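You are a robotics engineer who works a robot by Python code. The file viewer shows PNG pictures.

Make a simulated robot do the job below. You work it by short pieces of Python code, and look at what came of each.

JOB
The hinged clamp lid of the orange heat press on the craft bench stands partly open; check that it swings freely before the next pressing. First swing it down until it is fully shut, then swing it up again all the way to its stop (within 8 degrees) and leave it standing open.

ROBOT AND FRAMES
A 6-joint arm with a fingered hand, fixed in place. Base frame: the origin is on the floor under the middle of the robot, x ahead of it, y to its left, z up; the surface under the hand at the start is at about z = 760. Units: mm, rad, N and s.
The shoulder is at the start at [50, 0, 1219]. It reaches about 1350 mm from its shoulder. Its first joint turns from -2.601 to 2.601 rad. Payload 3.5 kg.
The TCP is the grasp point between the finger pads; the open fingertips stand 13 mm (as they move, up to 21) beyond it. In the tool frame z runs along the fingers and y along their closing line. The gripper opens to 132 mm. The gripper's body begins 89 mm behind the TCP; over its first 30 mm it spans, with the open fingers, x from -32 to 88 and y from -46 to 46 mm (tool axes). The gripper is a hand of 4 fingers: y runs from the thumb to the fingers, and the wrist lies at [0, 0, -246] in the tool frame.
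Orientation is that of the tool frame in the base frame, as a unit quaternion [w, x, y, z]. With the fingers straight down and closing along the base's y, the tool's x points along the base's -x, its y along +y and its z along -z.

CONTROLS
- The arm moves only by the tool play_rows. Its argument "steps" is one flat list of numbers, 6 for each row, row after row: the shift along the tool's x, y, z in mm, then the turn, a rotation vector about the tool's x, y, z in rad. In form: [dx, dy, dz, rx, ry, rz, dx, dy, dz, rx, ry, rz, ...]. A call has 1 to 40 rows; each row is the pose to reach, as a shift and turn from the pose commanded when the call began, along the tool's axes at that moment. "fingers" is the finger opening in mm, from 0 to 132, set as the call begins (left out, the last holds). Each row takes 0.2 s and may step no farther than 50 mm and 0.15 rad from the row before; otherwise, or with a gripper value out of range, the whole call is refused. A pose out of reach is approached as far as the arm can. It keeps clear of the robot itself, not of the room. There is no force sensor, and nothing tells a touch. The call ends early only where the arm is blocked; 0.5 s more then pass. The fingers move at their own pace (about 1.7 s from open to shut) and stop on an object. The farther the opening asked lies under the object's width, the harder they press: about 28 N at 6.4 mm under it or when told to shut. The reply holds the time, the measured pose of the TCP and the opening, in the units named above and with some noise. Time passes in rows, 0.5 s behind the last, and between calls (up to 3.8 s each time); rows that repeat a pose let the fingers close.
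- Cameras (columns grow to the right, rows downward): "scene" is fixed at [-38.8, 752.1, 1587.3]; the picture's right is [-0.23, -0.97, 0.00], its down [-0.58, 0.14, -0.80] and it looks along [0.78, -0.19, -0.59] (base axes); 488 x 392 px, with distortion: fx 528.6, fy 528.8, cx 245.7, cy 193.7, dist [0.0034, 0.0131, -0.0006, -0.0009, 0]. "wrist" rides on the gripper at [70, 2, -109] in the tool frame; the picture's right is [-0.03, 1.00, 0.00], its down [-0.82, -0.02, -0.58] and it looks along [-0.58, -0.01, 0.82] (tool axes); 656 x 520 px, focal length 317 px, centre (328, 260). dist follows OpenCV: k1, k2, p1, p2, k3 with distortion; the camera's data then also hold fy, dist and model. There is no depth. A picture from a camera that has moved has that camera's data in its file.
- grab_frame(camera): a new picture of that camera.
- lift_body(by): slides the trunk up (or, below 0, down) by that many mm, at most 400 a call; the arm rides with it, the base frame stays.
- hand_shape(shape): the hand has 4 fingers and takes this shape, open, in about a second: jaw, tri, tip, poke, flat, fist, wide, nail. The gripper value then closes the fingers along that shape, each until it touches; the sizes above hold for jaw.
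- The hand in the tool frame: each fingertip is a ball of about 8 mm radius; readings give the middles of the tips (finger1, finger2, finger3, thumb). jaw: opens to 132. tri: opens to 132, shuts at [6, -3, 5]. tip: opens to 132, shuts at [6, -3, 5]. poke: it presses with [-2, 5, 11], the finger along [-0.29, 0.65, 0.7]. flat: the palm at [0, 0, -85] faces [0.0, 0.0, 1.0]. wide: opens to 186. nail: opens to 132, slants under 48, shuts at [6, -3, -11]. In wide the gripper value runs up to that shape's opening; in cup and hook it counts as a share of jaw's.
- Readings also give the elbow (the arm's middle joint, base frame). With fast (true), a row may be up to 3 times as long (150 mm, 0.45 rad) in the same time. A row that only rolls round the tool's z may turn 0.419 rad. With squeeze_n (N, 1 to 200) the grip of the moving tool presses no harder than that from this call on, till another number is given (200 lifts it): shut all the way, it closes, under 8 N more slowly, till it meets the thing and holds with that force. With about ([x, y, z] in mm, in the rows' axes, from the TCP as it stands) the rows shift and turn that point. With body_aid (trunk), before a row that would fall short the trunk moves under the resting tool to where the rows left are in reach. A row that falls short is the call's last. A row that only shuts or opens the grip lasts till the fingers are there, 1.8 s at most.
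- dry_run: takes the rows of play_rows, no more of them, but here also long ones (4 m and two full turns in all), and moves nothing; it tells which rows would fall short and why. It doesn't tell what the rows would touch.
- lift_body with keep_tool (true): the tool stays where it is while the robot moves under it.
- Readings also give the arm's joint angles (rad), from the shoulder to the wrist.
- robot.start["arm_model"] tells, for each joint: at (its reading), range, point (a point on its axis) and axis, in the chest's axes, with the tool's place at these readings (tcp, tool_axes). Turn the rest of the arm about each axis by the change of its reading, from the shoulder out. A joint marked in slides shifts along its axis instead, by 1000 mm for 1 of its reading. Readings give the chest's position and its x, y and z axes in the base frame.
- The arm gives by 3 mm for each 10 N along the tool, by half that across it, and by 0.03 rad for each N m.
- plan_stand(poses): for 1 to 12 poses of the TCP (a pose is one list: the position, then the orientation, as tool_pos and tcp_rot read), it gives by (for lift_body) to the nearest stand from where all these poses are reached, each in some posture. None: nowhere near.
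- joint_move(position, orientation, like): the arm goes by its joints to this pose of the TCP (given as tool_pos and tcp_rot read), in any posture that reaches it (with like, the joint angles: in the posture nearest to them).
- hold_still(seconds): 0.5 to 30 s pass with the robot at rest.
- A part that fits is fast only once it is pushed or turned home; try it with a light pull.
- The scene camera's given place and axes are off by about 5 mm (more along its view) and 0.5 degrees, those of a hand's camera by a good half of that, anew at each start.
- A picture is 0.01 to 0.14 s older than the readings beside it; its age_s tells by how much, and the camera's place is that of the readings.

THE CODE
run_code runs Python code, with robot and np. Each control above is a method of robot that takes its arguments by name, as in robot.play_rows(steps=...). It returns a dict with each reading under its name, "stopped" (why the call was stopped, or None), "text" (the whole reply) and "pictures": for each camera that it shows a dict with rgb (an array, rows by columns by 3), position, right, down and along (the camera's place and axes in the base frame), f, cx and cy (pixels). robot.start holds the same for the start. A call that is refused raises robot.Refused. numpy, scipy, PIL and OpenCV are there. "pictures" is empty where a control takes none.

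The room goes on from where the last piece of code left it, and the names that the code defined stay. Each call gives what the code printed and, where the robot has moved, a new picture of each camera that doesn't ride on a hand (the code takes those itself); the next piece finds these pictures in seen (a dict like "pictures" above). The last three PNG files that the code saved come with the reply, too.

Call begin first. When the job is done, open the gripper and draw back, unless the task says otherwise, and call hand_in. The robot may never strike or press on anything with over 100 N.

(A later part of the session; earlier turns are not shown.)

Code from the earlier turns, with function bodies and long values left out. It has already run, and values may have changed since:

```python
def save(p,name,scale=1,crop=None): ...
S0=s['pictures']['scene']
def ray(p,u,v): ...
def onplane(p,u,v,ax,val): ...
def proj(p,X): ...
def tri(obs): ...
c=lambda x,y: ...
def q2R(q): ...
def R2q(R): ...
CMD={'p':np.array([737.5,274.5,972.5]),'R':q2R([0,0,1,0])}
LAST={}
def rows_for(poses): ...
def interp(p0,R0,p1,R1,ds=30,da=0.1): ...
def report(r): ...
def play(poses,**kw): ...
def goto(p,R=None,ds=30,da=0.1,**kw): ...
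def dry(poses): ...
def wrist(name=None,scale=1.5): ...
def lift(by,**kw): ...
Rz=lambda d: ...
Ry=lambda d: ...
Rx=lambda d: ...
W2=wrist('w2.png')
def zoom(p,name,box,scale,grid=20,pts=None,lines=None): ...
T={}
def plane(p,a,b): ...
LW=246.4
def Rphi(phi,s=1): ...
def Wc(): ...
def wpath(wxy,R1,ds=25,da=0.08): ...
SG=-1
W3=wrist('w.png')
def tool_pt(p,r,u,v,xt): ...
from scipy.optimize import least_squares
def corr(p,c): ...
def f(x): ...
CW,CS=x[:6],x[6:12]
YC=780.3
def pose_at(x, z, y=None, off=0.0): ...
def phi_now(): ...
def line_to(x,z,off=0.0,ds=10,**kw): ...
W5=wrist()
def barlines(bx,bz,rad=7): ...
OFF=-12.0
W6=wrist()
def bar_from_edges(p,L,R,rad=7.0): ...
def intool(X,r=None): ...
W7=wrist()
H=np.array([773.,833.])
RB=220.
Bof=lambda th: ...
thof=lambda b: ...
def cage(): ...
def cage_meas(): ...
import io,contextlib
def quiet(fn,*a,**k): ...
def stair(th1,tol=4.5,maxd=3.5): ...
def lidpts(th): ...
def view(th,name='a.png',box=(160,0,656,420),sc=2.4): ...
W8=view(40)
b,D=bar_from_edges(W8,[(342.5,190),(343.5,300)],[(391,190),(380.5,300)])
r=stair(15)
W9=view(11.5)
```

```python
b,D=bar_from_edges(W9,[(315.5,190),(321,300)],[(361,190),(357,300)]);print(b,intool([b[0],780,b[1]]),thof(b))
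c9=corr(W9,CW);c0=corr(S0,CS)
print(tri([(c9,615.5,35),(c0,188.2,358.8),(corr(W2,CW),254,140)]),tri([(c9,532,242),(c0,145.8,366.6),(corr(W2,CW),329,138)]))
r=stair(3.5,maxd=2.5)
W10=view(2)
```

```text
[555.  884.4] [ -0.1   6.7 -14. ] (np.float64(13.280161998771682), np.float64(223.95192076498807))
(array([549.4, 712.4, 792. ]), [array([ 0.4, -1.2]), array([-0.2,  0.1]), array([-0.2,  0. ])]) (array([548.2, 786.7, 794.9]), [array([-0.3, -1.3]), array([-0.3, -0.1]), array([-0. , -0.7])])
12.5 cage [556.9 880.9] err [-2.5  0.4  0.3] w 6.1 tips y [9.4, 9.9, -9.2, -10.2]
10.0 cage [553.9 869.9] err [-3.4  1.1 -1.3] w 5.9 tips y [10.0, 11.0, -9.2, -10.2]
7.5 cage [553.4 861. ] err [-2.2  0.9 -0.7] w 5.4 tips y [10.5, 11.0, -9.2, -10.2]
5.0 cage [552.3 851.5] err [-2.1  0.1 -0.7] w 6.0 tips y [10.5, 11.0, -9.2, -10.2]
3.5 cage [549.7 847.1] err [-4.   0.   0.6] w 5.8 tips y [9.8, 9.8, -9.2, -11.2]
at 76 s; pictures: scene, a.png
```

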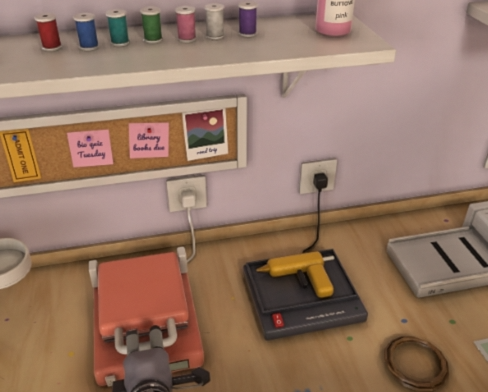

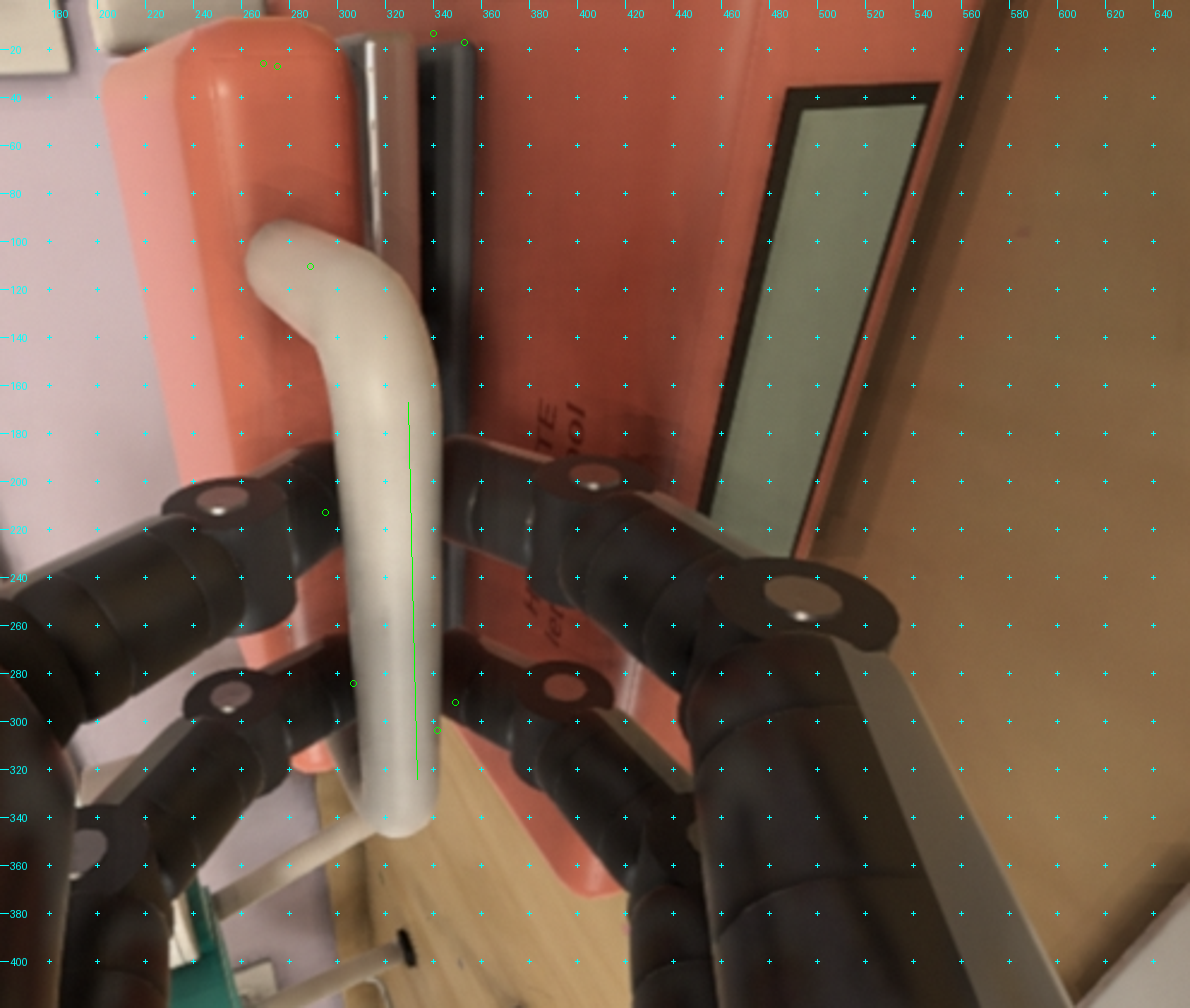

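```python
def autobar(W,vs=(185,215,245,300)):
    # edges of the light bar against the darker things next to it, at rows where the fingers lie behind it
    pass
b,D=bar_from_edges(W10,[(298.5,190),(309,300)],[(344,190),(343.5,300)]);print(b,intool([b[0],780,b[1]]),thof(b))
r=lift(-6); print(r['fingertips'])
r=lift(-6); print(r['fingertips'],cage_meas())
W11=view(0)
```

```text
[551.2 844.4] [ 0.3  2.1 -9.5] (np.float64(2.9443941719260907), np.float64(222.11788404279187))
t 76.7 stopped None pos [562.4, 781.1, 835.7] err [-2.1  0.8 -0.3] angerr(deg) [-0.2 -0.  -0. ] w 6.2 J [-1.222, 0.0, 0.175, 0.178, -1.166, -1.251, -1.707] chest z 928.1
[[18.9, 9.8, 5.1], [-17.9, 9.8, 4.6], [-17.9, -10.8, 5.2], [18.5, -13.2, 5.7]]
t 77.5 stopped None pos [561.8, 780.5, 832.1] err [-2.7  0.2  2.1] angerr(deg) [-0.3  0.2 -0.1] w 5.8 J [-1.222, 0.0, 0.175, 0.178, -1.164, -1.251, -1.712] chest z 923.3
[[18.9, 9.8, 5.1], [-17.5, 9.4, 5.1], [-18.8, -12.1, 5.7], [17.8, -15.3, 7.2]] [550.7 836.6]
at 78 s; pictures: scene, a.png
```

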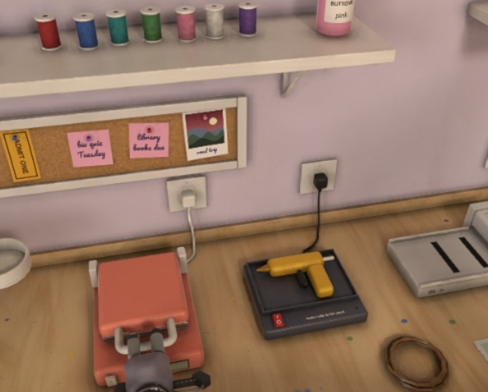

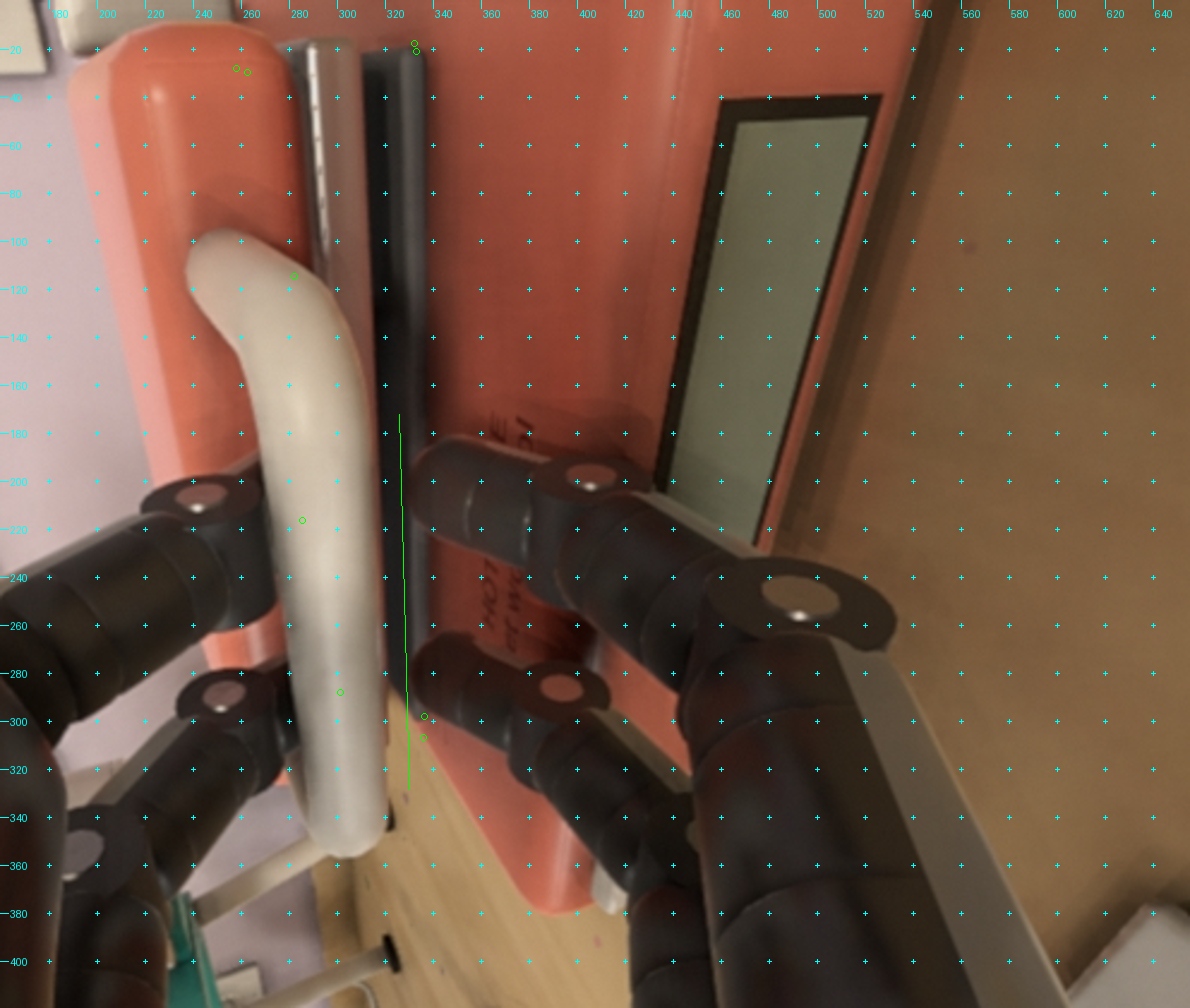

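```python
b,D=bar_from_edges(W11,[(268.5,190),(284,300)],[(316,190),(321.5,300)]);print(b,intool([b[0],780,b[1]]),thof(b))
r=lift(10); print(r['fingertips'],cage_meas())
r=play([(CMD['p'],CMD['R'])]*3,fingers=28)
W12=view(3,'a.png')
c=cage()
r=line_to(c[0]-45,c[1]+17,off=OFF,ds=8)
W13=view(3,'b.png',box=(0,0,656,520),sc=1.6)
```

```text
[550.2 844.9] [  0.6  -7.5 -15.5] (np.float64(3.0461431128230205), np.float64(223.08873066978165))
t 78.4 stopped None pos [566.0, 781.8, 839.0] err [ 1.5  1.5 -1. ] angerr(deg) [-0.1 -0.1  0. ] w 4.4 J [-1.218, 0.0, 0.175, 0.178, -1.166, -1.246, -1.709] chest z 930.3
[[17.6, 10.6, 4.8], [-18.0, 11.3, 5.9], [-17.8, -9.6, 5.1], [17.7, -7.3, 4.0]] [554.9 843.5]
t 79.5 stopped None pos [561.9, 781.0, 840.0] err [-2.6  0.7  0. ] angerr(deg) [ 0.  -0.1 -0.2] w 28.2 J [-1.223, 0.0, 0.175, 0.176, -1.169, -1.251, -1.703] chest z 930.4
t 81.3 stopped None pos [517.7, 779.9, 856.2] err [-2.2 -0.4 -1.6] angerr(deg) [ 0.1  0.1 -0.2] w 28.2 J [-1.281, 0.0, 0.166, 0.169, -1.251, -1.297, -1.658] chest z 930.6
at 81 s; pictures: scene, a.png, b.png
```

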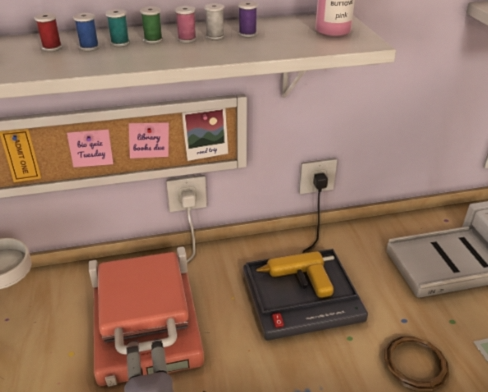

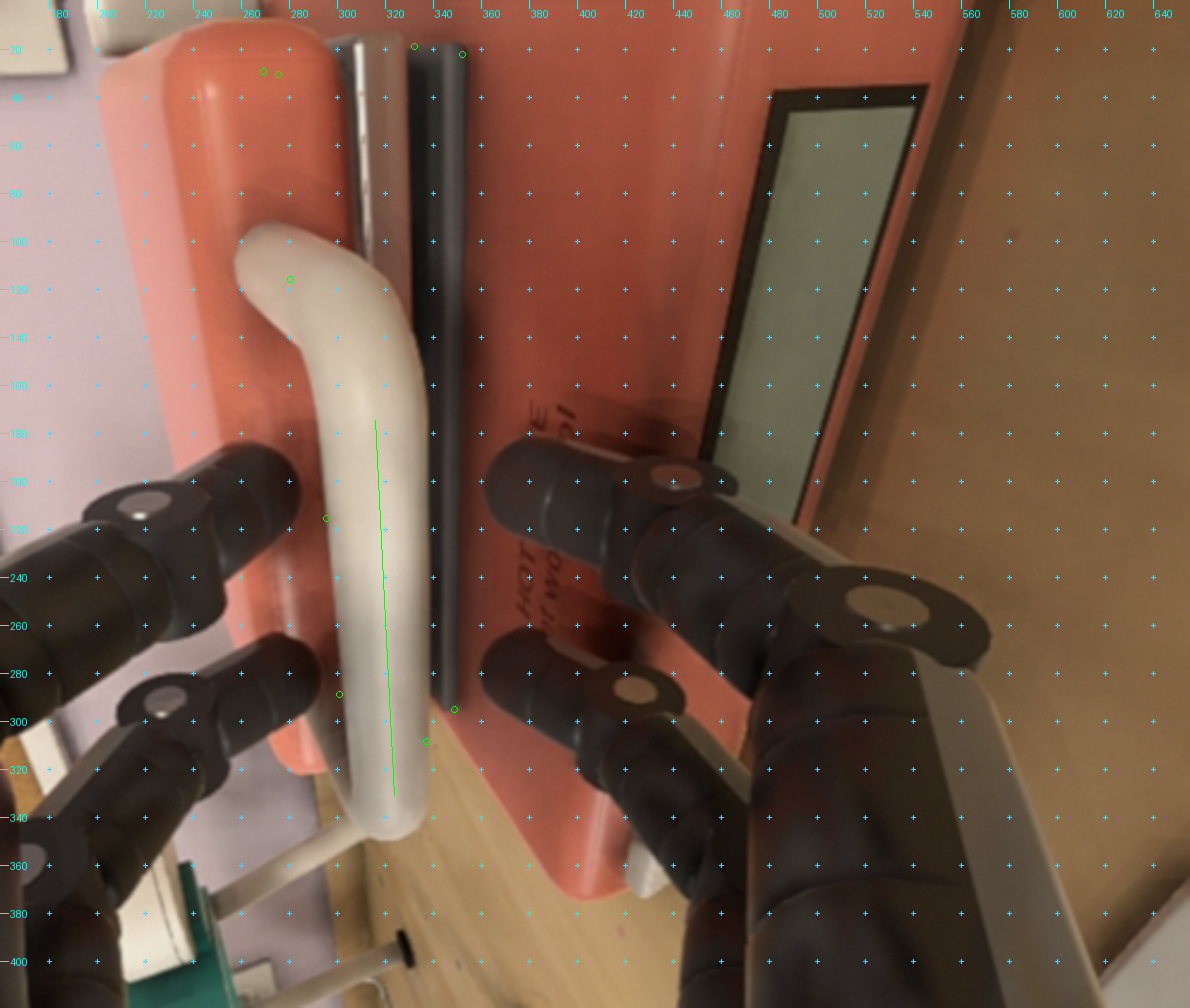

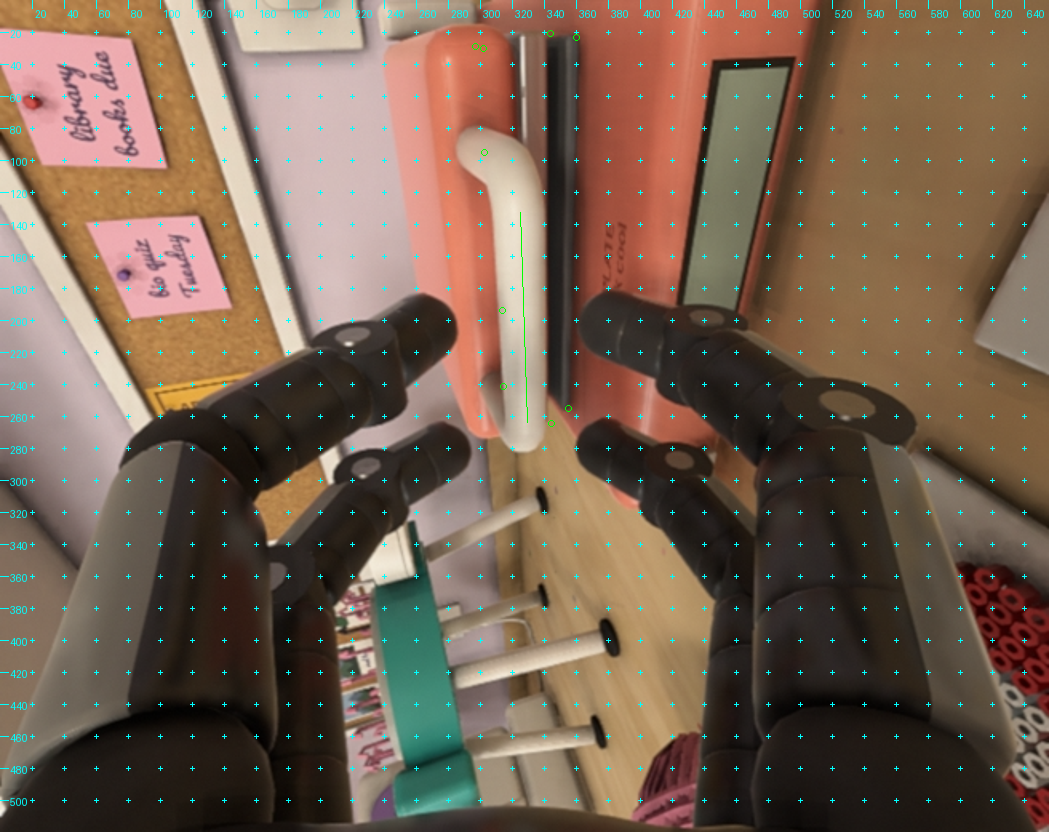

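```python
play(wpath([265,781],CMD['R']))
lift(30)
play(wpath([330,640],Rz(8)*Rphi(16,SG)))
play([(CMD['p'],CMD['R'])]*4,fingers=90)
W14=wrist()
zoom(corr(W14,CW),'a.png',(0,0,656,520),1.6,grid=0,pts=[T[k] for k in ('padFR','padFL','padBR','padBL')])
zoom(corr(W14,CW),'b.png',(240,80,480,340),4.5,pts=[T[k] for k in ('padFR','padFL','padBR','padBL')])
```

```text
t 82.0 stopped None pos [497.5, 781.9, 856.7] err [-2.5  0.9 -1.1] angerr(deg) [ 0.1  0.1 -0.2] w 28.2 J [-1.306, 0.0, 0.164, 0.166, -1.255, -1.319, -1.649] chest z 930.6
t 83.0 stopped None pos [497.1, 782.8, 887.4] err [-2.9  1.8 -0.4] angerr(deg) [ 0.2  0.1 -0.1] w 28.2 J [-1.306, 0.0, 0.164, 0.166, -1.251, -1.319, -1.651] chest z 962.3
t 84.9 stopped None pos [560.7, 673.5, 893.6] err [-3.8  0.5 -0.3] angerr(deg) [-0.1  0.2 -0.2] w 28.2 J [-1.164, 0.0, 0.108, 0.11, -1.246, -1.051, -1.738] chest z 962.0
t 86.9 stopped None pos [560.6, 673.3, 893.6] err [-3.9  0.3 -0.3] angerr(deg) [-0.1  0.  -0.2] w 86.4 J [-1.164, 0.0, 0.108, 0.11, -1.244, -1.052, -1.738] chest z 962.0
at 87 s; pictures: scene, a.png, b.png
```

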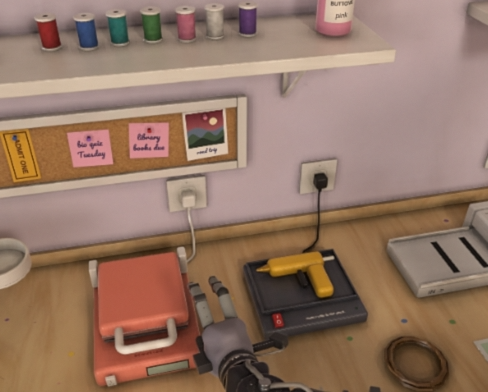

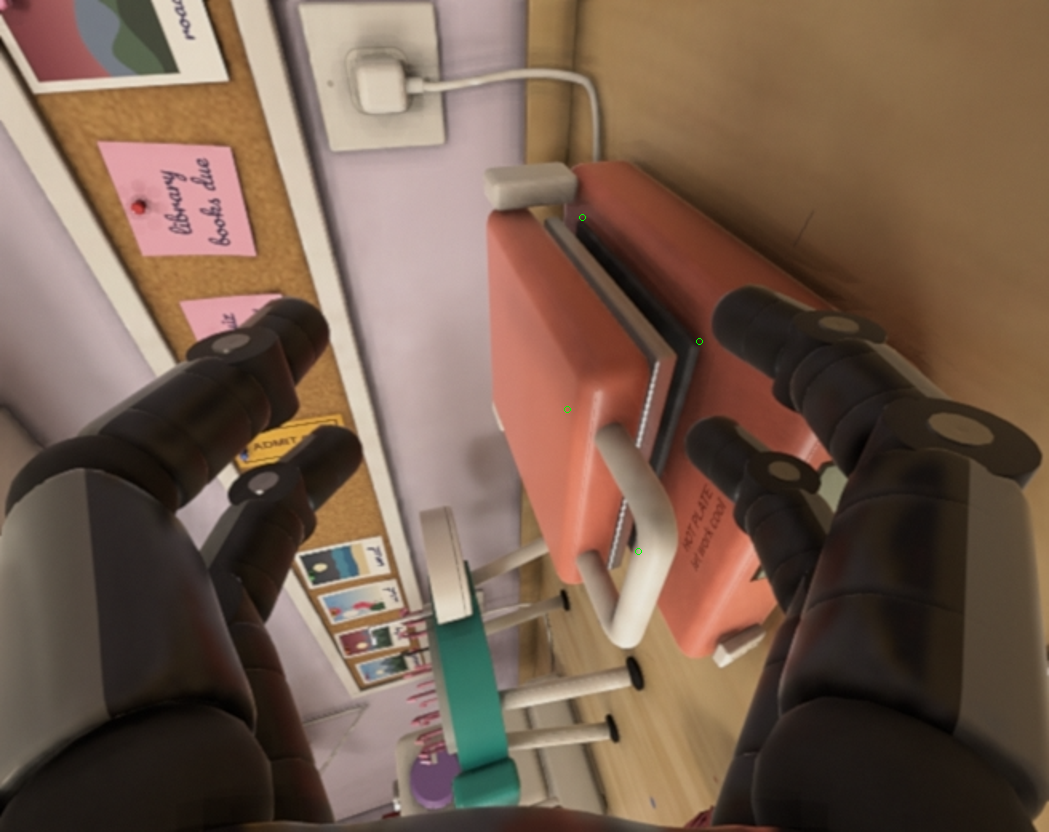

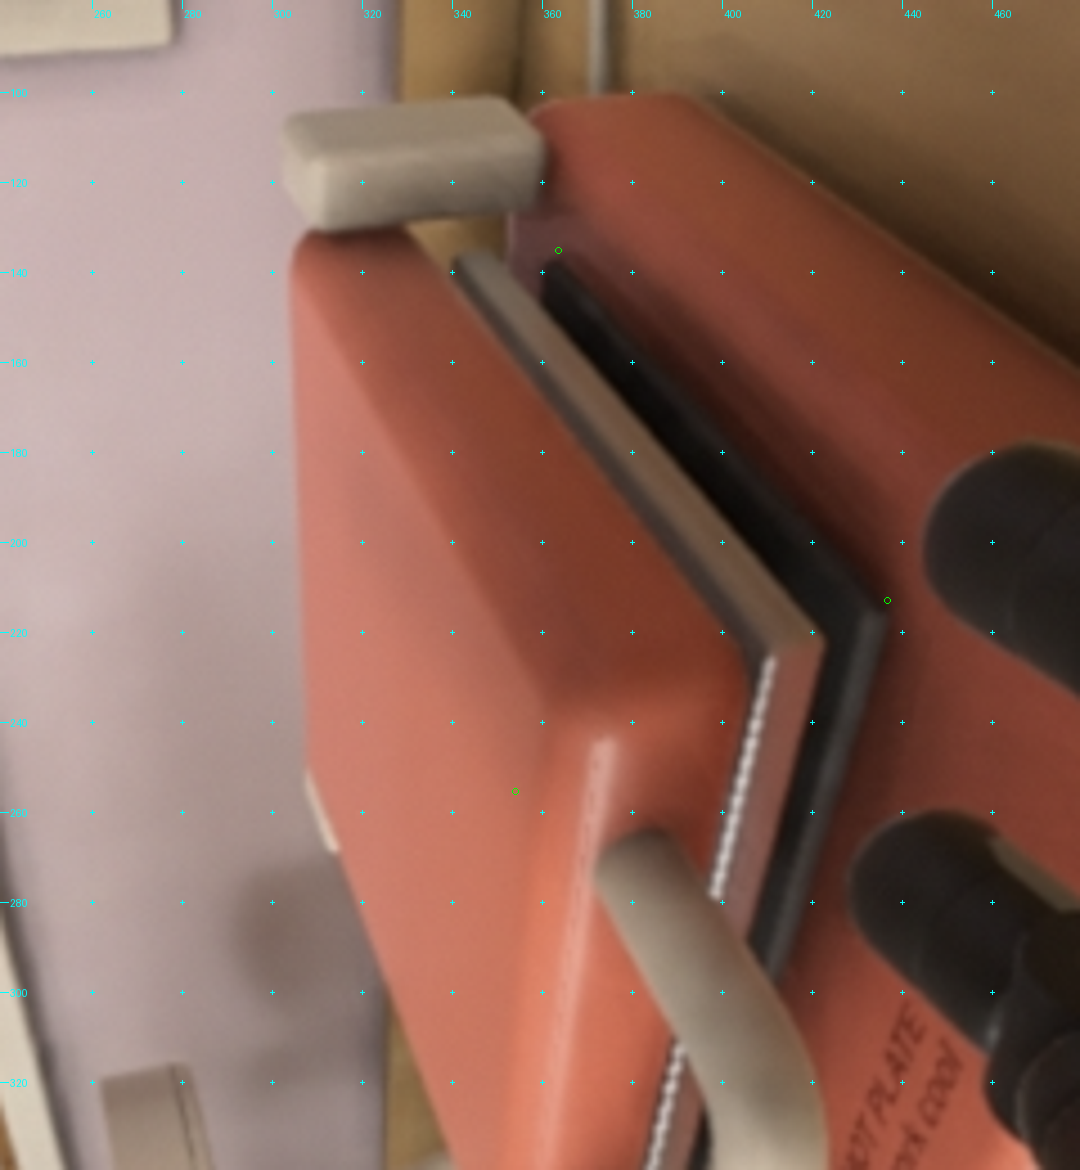

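```python
c=corr(W14,CW)
pf=onplane(c,422.5,221.5,1,704.5);pb=onplane(c,350.5,135.5,1,704.5)
qf=onplane(c,433,215,1,705.3);qb=onplane(c,361.5,137,1,705.3)
print('plate',pf,pb,np.degrees(np.arctan2(pf[2]-pb[2],pb[0]-pf[0])))
print('pad',qf,qb,np.degrees(np.arctan2(qf[2]-qb[2],qb[0]-qf[0])))
# hinge from the two positions of the plate's corners and the bar
A0=np.array([T['platFR'][[0,2]],T['platBR'][[0,2]],[658,1019.8]]);A1=np.array([pf[[0,2]],pb[[0,2]],[551,844.6]])
def g(x):
    a=x[2];M=np.array([[np.cos(a),np.sin(a)],[-np.sin(a),np.cos(a)]]);return ((A1-x[:2])@M.T+x[:2]-A0).ravel()
s=least_squares(g,[765,836,1.0]);print(s.x[:2],np.degrees(s.x[2]),s.fun)
print(tri([(c,422.5,221.5),(corr(W13,CW),341,21),(corr(W12,CW),329,14)]))
```

```text
plate [603.4 704.5 819.9] [741.2 704.5 818.2] 0.7113160232309688
pad [608.9 705.3 809.4] [737.3 705.3 808.9] 0.2385066107035082
[763.2 836.3] 57.88229191377366 [ 0.8 -0.5 -0.2 -0.1 -0.6  0.6]
(array([602.9, 704. , 819.5]), [array([ 1.2, -0.2]), array([-0.5, -1.8]), array([-0.9,  3.2])])
at 87 s; pictures: none, as the robot has not moved
```

```python
H=np.array([763.2,836.3]);RB=212.0
def lidpts(th):
    a=np.radians(th-60.1); out=[]
    for k in ('legR','legL','platFR','platFL','platBR'):
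        d=T[k][[0,2]]-H; d=np.array([d[0]*np.cos(a)+d[1]*np.sin(a),-d[0]*np.sin(a)+d[1]*np.cos(a)])+H
        out.append([d[0],T[k][1],d[1]])
    return out
play([(CMD['p'],CMD['R'])]*3,fingers=29)
play(wpath([265,YC],Rphi(16,SG)))
lift(-30)
r=line_to(510,861,off=OFF,ds=8)
W15=view(2.2,'b.png')
r=line_to(553,845,off=OFF,ds=6)
print(cage_meas(),phi_now())
W16=view(2.2,'a.png')
```

```text
t 88.9 stopped None pos [560.6, 673.3, 893.6] err [-3.9  0.3 -0.3] angerr(deg) [-0.1  0.  -0.2] w 28.2 J [-1.164, 0.0, 0.108, 0.11, -1.244, -1.052, -1.738] chest z 962.0
t 90.7 stopped None pos [499.1, 781.2, 893.2] err [-2.8  0.9 -0.7] angerr(deg) [-0.1  0.1 -0.1] w 28.6 J [-1.306, 0.0, 0.164, 0.166, -1.281, -1.318, -1.646] chest z 962.0
t 91.7 stopped None pos [498.5, 781.4, 864.1] err [-3.4  1.1  0.2] angerr(deg) [ 0.   0.1 -0. ] w 28.6 J [-1.306, 0.0, 0.164, 0.166, -1.281, -1.316, -1.646] chest z 932.9
t 92.7 stopped None pos [518.9, 780.3, 857.4] err [-2.5  0.   0. ] angerr(deg) [-0.2  0.1  0. ] w 28.6 J [-1.279, 0.0, 0.166, 0.169, -1.25, -1.295, -1.665] chest z 932.9
t 94.7 stopped None pos [561.2, 781.7, 840.6] err [-2.9  1.4  0. ] angerr(deg) [ 0.1 -0.1 -0.1] w 28.6 J [-1.223, 0.0, 0.175, 0.176, -1.168, -1.25, -1.702] chest z 932.9
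[550. 845.] 21.7426354338231
at 95 s; pictures: scene, b.png, a.png
```

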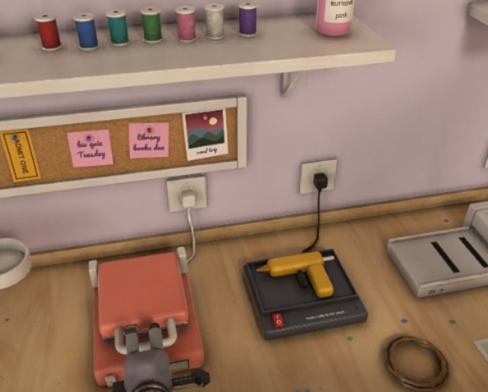

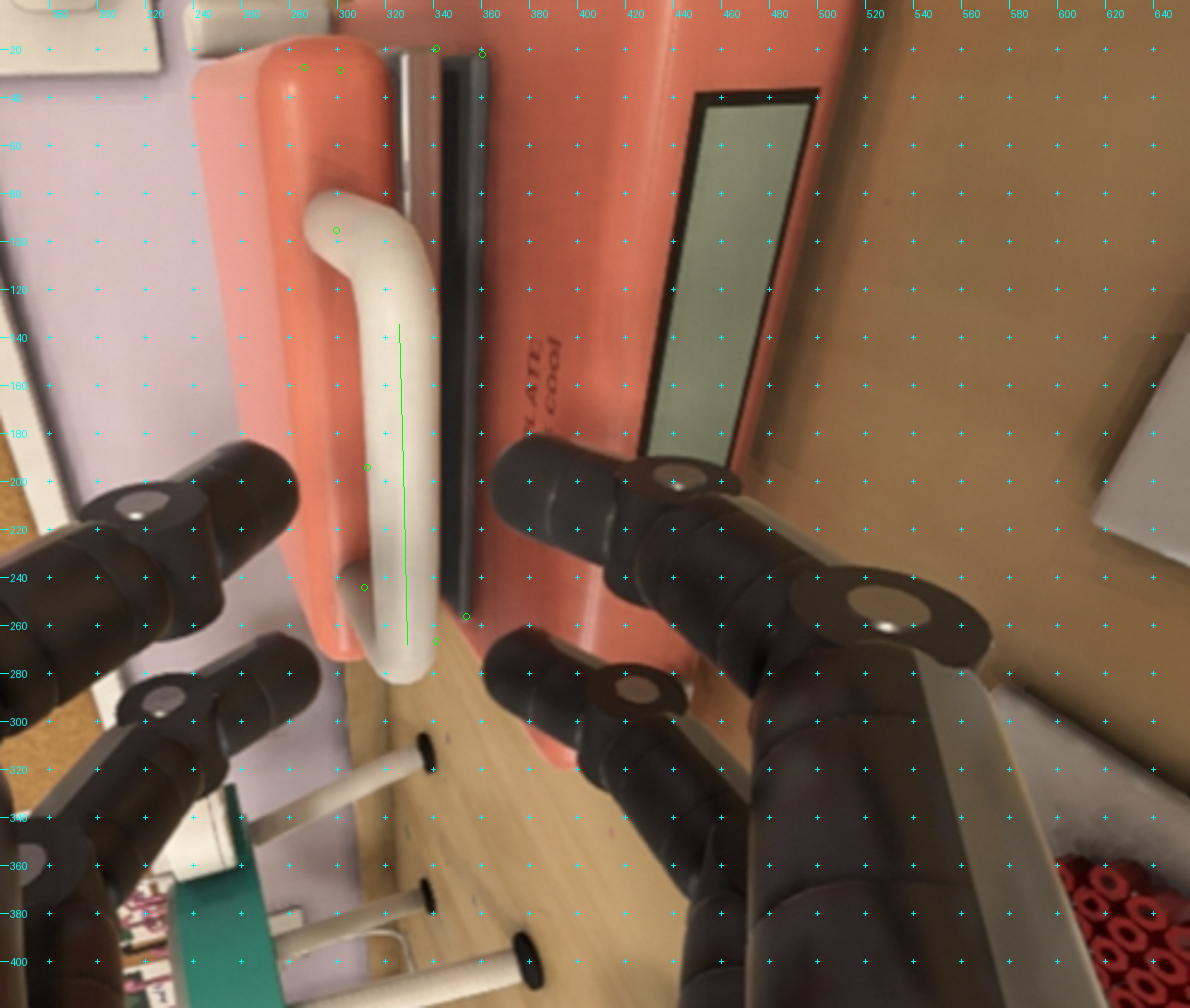

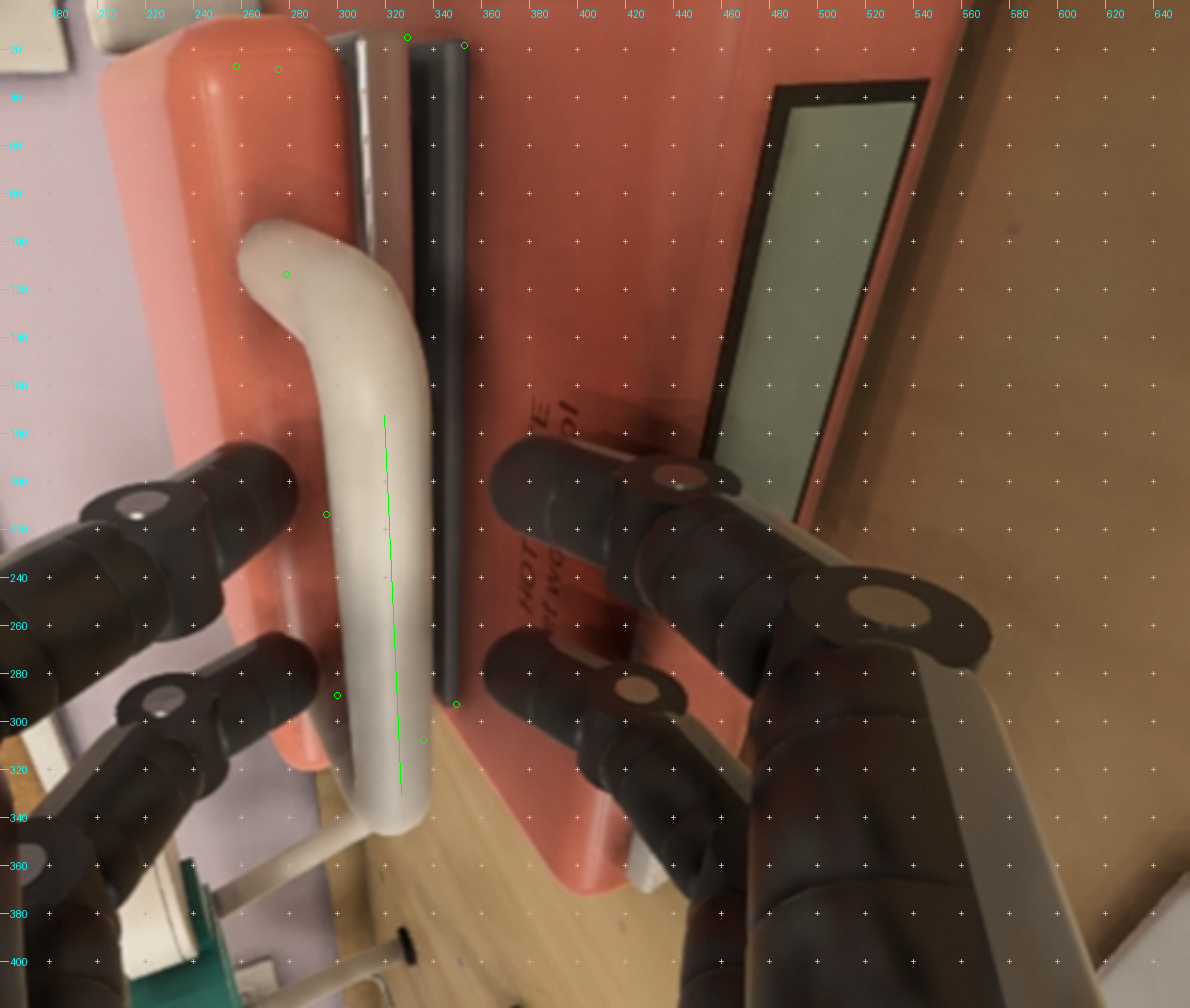

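```python
BIAS=np.array([-4.0,0])
def cage(): 
    c=CMD['p']+CMD['R'].apply([0,0,OFF]); return c[[0,2]]+BIAS
goto(CMD['p']+[2,0,0])
r=play([(CMD['p'],CMD['R'])]*3,fingers=5); print(r['fingertips'])
r=stair(32,maxd=3)
W17=view(29)
```

```text
t 95.0 stopped None pos [564.1, 781.9, 841.1] err [-2.   1.6  0.5] angerr(deg) [ 0.1 -0.1 -0.1] w 28.6 J [-1.222, 0.0, 0.175, 0.178, -1.168, -1.248, -1.702] chest z 932.9
t 96.8 stopped None pos [563.9, 782.0, 839.9] err [-2.2  1.7 -0.7] angerr(deg) [ 0.1 -0.1 -0.1] w 3.7 J [-1.222, 0.0, 0.175, 0.178, -1.169, -1.248, -1.703] chest z 932.9
[[18.1, 11.2, 5.5], [-18.2, 11.0, 7.0], [-18.2, -10.8, 6.9], [18.0, -11.2, 5.6]]
5.3 cage [552.8 854.7] err [-2.9  0.8 -1.3] w 4.1 tips y [13.2, 12.6, -10.8, -11.2]
8.3 cage [555.2 866.9] err [-1.5  2.1 -0.1] w 3.4 tips y [9.5, 10.9, -10.8, -11.2]
11.3 cage [556.2 877.5] err [-2.1  1.4 -0.5] w 4.1 tips y [10.6, 10.7, -10.8, -11.2]
14.3 cage [559.  888.9] err [-1.6  0.7  0. ] w 3.8 tips y [10.6, 10.7, -10.8, -11.2]
17.3 cage [561.9 899. ] err [-1.5  1.9 -0.6] w 3.7 tips y [10.8, 11.5, -10.8, -11.2]
20.3 cage [565.3 909.4] err [-1.3  0.9 -0.6] w 3.7 tips y [10.7, 10.8, -10.8, -11.2]
23.3 cage [569.4 918.7] err [-1.   0.7 -1.6] w 3.9 tips y [11.2, 10.5, -10.8, -11.2]
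26.3 cage [573.8 930.6] err [-1.   0.7  0.3] w 4.0 tips y [10.7, 11.8, -10.8, -11.2]
29.3 cage [580.8 939.5] err [ 1.   1.9 -0.7] w 4.0 tips y [11.0, 11.0, -10.8, -11.2]
32 cage [584.7 948. ] err [-0.2  0.9 -0.6] w 3.9 tips y [10.8, 11.4, -10.8, -11.2]
at 112 s; pictures: scene, a.png
```

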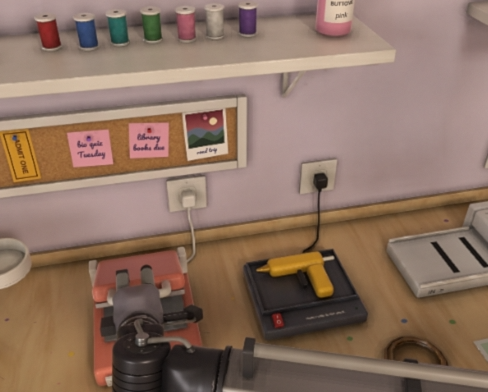

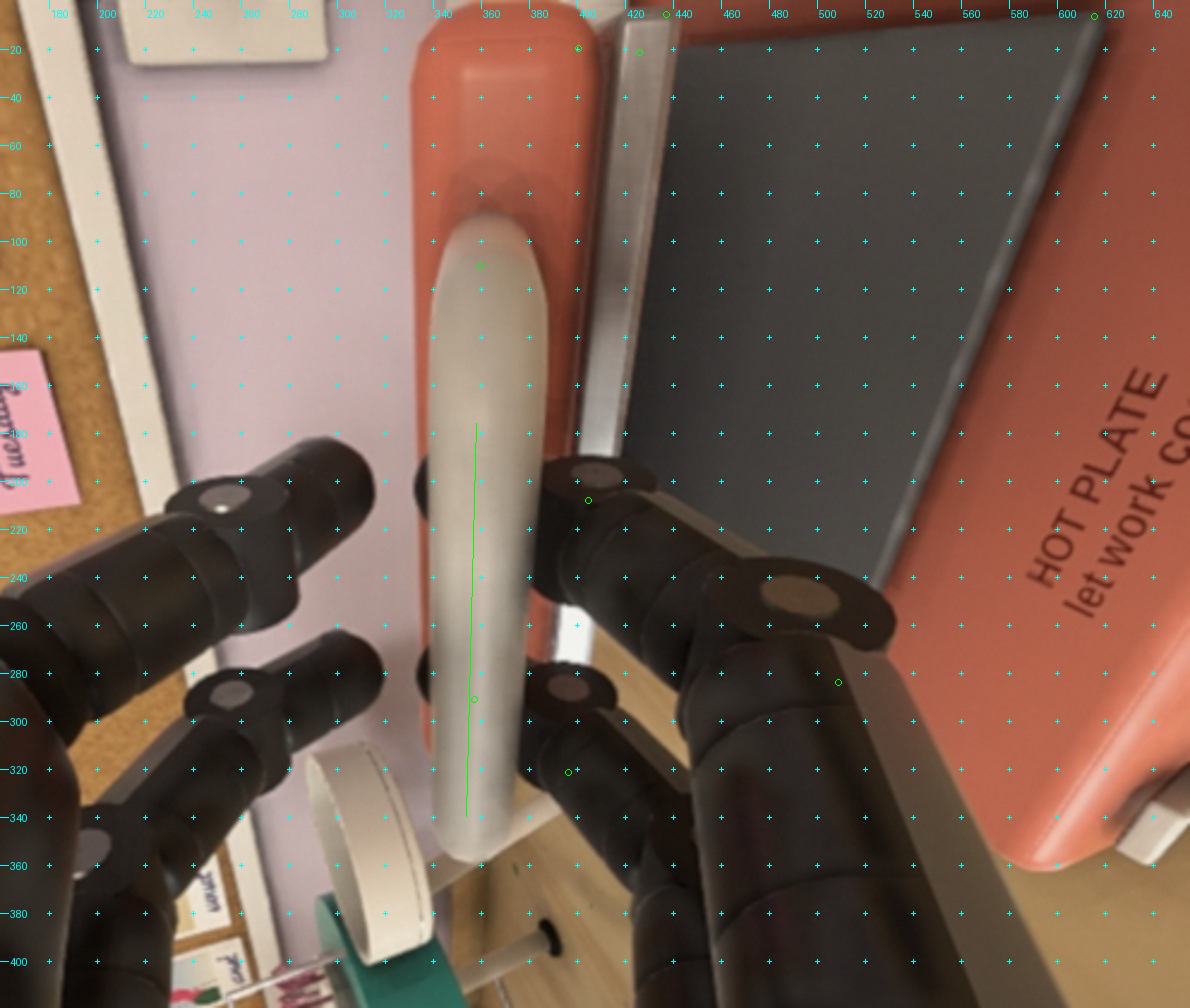

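```python
def stair2(th1,phi1,dz=6.0):
    th0=thof(cage())[0]
    wz1=Bof(th1)[1]+(LW+OFF)*np.sin(np.radians(phi1)); tot=wz1-Wc()[2]
    n=int(np.ceil(abs(tot)/dz)); d=tot/n
    for k in range(n):
        t=th0+(th1-th0)*(k+0.5)/n; b=Bof(t)-BIAS
        r=quiet(line_to,b[0],b[1]-d/2,off=OFF,ds=4)
        if r['stopped']: return r
        r=quiet(lift,d)
        e=np.array(r['tool_pos'])-CMD['p']
        print(round(t,1),'phi',round(phi_now(),1),'cage',cage_meas(),'err',e,'tips y',[t[1] for t in r['fingertips']])
        if r['stopped'] or np.linalg.norm(e)>8: return r
    b=Bof(th1)-BIAS
    return quiet(line_to,b[0],b[1],off=OFF,ds=4)
r=stair2(50,31)
W18=view(46,'b.png')
r=stair2(66,36,dz=5)
W19=view(62,'a.png')
```

```text
32.6 phi 22.0 cage [588.8 954.3] err [0.1 1.9 0.6] tips y [10.7, 10.7, -10.8, -11.2]
33.9 phi 22.5 cage [591.5 957.6] err [ 0.2  2.1 -0. ] tips y [12.4, 11.7, -10.8, -11.2]
35.2 phi 23.1 cage [594.6 961.5] err [ 0.6  1.  -0. ] tips y [10.9, 11.9, -10.8, -11.2]
36.5 phi 23.7 cage [596.7 965.7] err [-0.1  1.8  0.3] tips y [11.3, 10.8, -10.8, -11.2]
37.8 phi 24.2 cage [600.4 969.8] err [0.8 0.9 0.6] tips y [12.1, 12.8, -10.8, -11.2]
39.1 phi 24.9 cage [601.5 972. ] err [-1.1  1.2 -0.9] tips y [11.6, 11.0, -10.8, -11.2]
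40.4 phi 25.5 cage [605.  975.5] err [-0.7  1.9 -1. ] tips y [12.1, 13.2, -10.8, -11.2]
41.6 phi 26.1 cage [608.2 979.3] err [-0.5  1.  -0.9] tips y [10.5, 10.7, -10.8, -11.2]
42.9 phi 26.8 cage [611.1 982.6] err [-0.9  2.  -1.1] tips y [12.1, 11.1, -10.8, -11.2]
44.2 phi 27.5 cage [615.2 987.5] err [0.  1.9 0.4] tips y [10.6, 10.8, -10.8, -11.2]
45.5 phi 28.2 cage [616.7 991.4] err [-1.9  0.7  1. ] tips y [12.2, 12.0, -10.8, -11.2]
46.8 phi 29.0 cage [621.8 993.9] err [-0.2  1.   0.1] tips y [12.1, 12.5, -10.8, -11.2]
48.1 phi 29.8 cage [626.2 996.9] err [ 0.6  1.7 -0.1] tips y [10.8, 10.6, -10.8, -11.2]
49.4 phi 30.6 cage [ 628.3 1000.2] err [-0.7  3.   0.1] tips y [12.6, 11.9, -10.8, -11.2]
50.8 phi 31.2 cage [ 632.2 1003.4] err [-1.   2.2  0.4] tips y [11.4, 11.4, -10.8, -11.2]
52.4 phi 31.5 cage [ 638.3 1004.8] err [ 0.5  1.7 -1.8] tips y [11.3, 11.3, -10.8, -11.2]
54.0 phi 31.9 cage [ 642.4 1009.5] err [-0.2  1.4 -0.7] tips y [11.3, 10.5, -10.8, -11.2]
55.6 phi 32.3 cage [ 648.6 1013.3] err [ 1.2  2.7 -0.3] tips y [12.6, 10.9, -10.8, -11.2]
57.2 phi 32.7 cage [ 651.4 1015.9] err [-1.   2.1 -0.9] tips y [10.8, 11.6, -10.8, -11.2]
58.8 phi 33.2 cage [ 658.2 1019.9] err [ 0.8  0.8 -0.2] tips y [12.0, 12.2, -10.8, -11.2]
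60.4 phi 33.7 cage [ 662.6 1023. ] err [ 0.1  2.5 -0.1] tips y [12.0, 11.1, -10.8, -11.2]
62.0 phi 34.3 cage [ 667.2 1026.6] err [-0.5  3.   0.8] tips y [12.0, 12.0, -10.8, -11.2]
63.6 phi 35.0 cage [ 673.6 1028.1] err [ 0.6  2.9 -0.5] tips y [12.0, 12.0, -10.8, -11.2]
65.2 phi 35.6 cage [ 679.6 1031.7] err [1.4 2.1 0.5] tips y [12.3, 11.9, -10.8, -11.2]
at 149 s; pictures: scene, b.png, a.png
```

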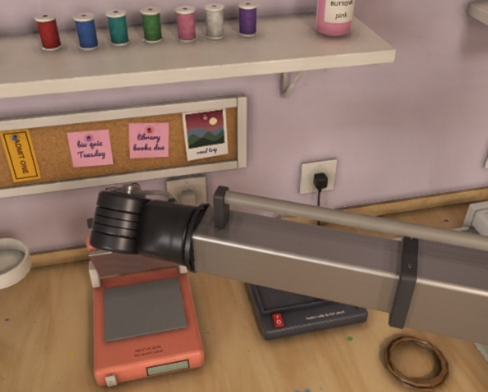

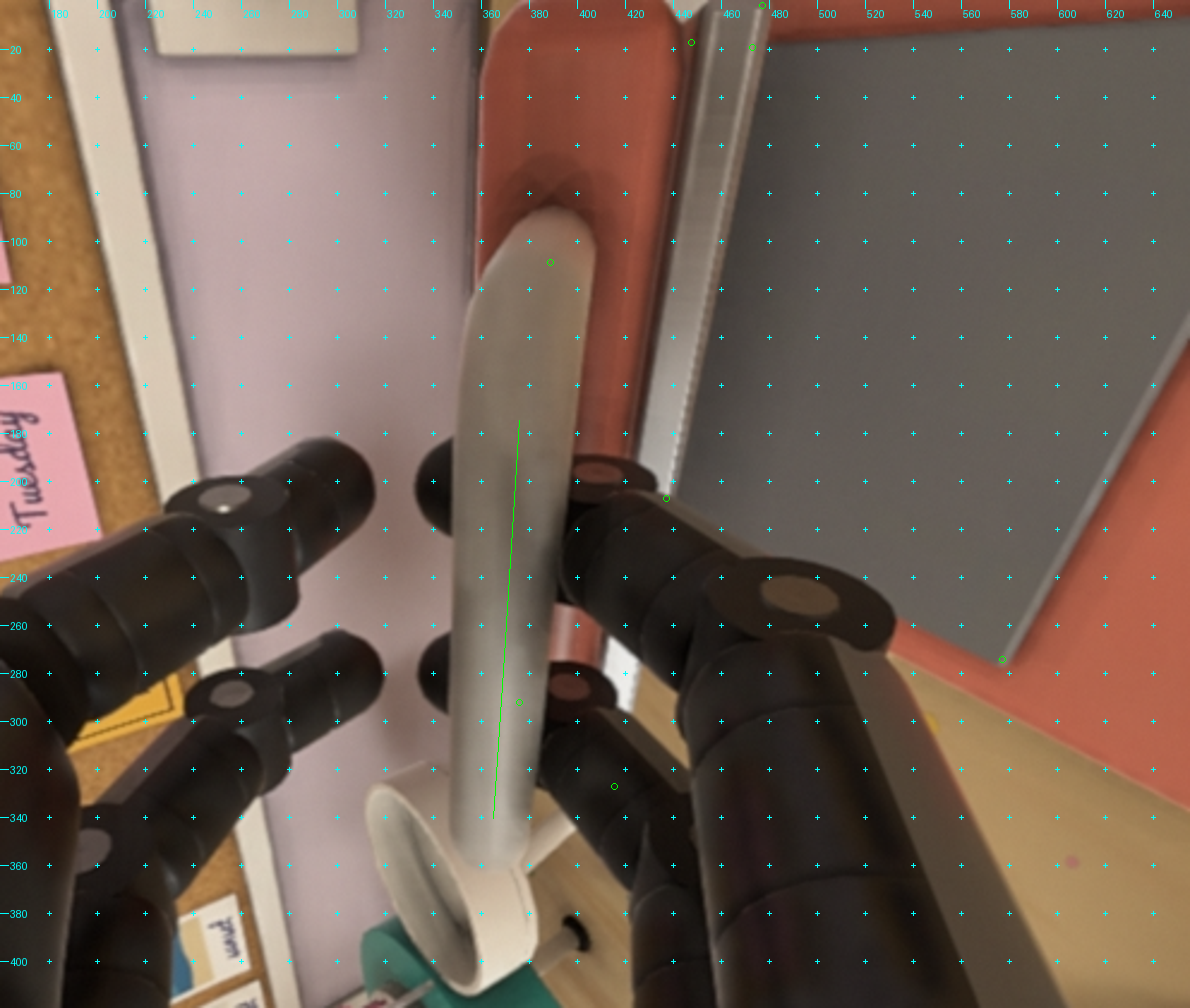

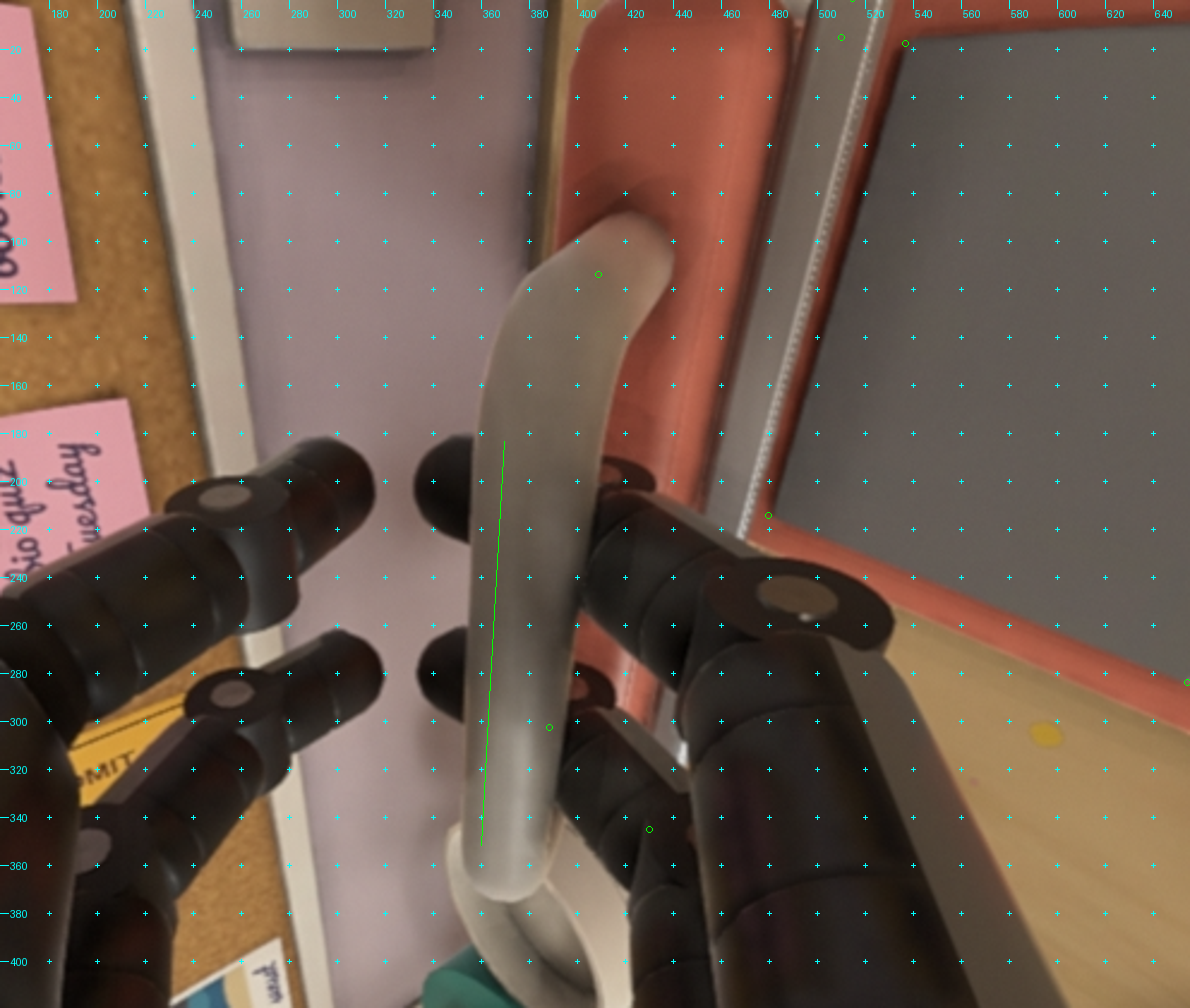

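```python
b,D=bar_from_edges(W19,[(357,190),(353.5,300)],[(410,190),(395,300)]);print(b,intool([b[0],780,b[1]]),thof(b))
r=stair2(75,37,dz=4)
W20=view(69,'a.png')
print(Wc())
```

```text
[ 660.6 1021.3] [  2.1  18.2 -22.5] (np.float64(60.99406952065972), np.float64(211.4883749465728))
67.1 phi 36.0 cage [ 683.8 1032. ] err [-1.   2.6 -1.5] tips y [12.1, 11.9, -10.8, -11.2]
69.4 phi 36.2 cage [ 694.1 1035.2] err [ 1.6  1.9 -1.2] tips y [11.6, 10.3, -10.8, -11.2]
71.6 phi 36.4 cage [ 700.9 1038.7] err [ 0.6  0.9 -0.6] tips y [12.2, 12.2, -10.8, -11.2]
73.9 phi 36.8 cage [ 707.8 1041.3] err [-0.5  2.  -0.4] tips y [12.7, 11.7, -10.8, -11.2]
[ 525.1  780.3 1182.1]
at 156 s; pictures: scene, a.png
```

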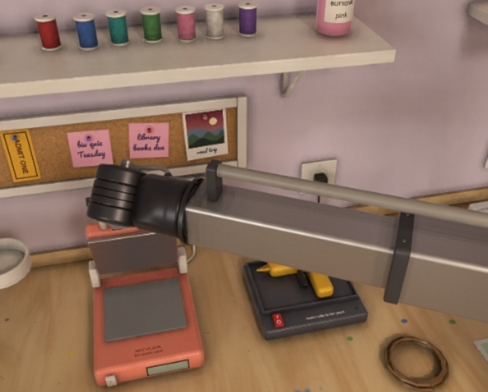

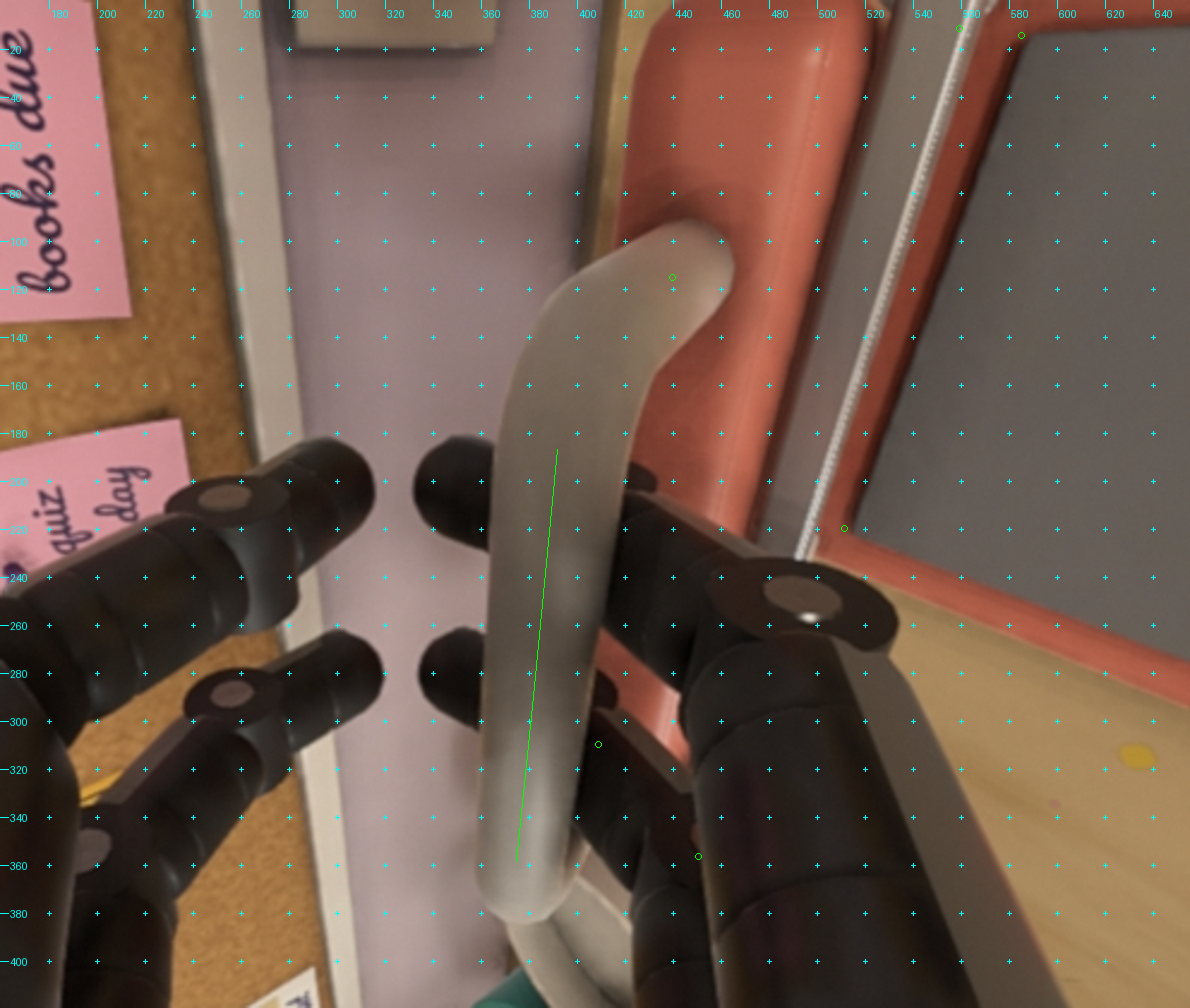

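```python
b,D=bar_from_edges(W20,[(366,190),(359.5,300)],[(422.5,190),(404.5,300)]);print(b,intool([b[0],780,b[1]]),thof(b))
tb=thof(b)[0]
BIAS=np.array([-2.0,0])
bb=Bof(tb)-BIAS
r=line_to(bb[0]+2,bb[1]+0.5,off=OFF,ds=4)
robot.hold_still(seconds=2)
W21=view(tb,'a.png')
```

```text
[ 685.3 1035.8] [  1.7  19.7 -29.1] (np.float64(68.66943770142095), np.float64(214.21673778764017))
t 157.9 stopped None pos [698.5, 781.2, 1025.8] err [-0.9  0.9 -0.9] angerr(deg) [-0.1 -0.   0.2] w 3.8 J [-1.042, 0.0, 0.211, 0.213, -0.815, -1.166, -1.927] chest z 1181.9
at 160 s; pictures: scene, a.png
```

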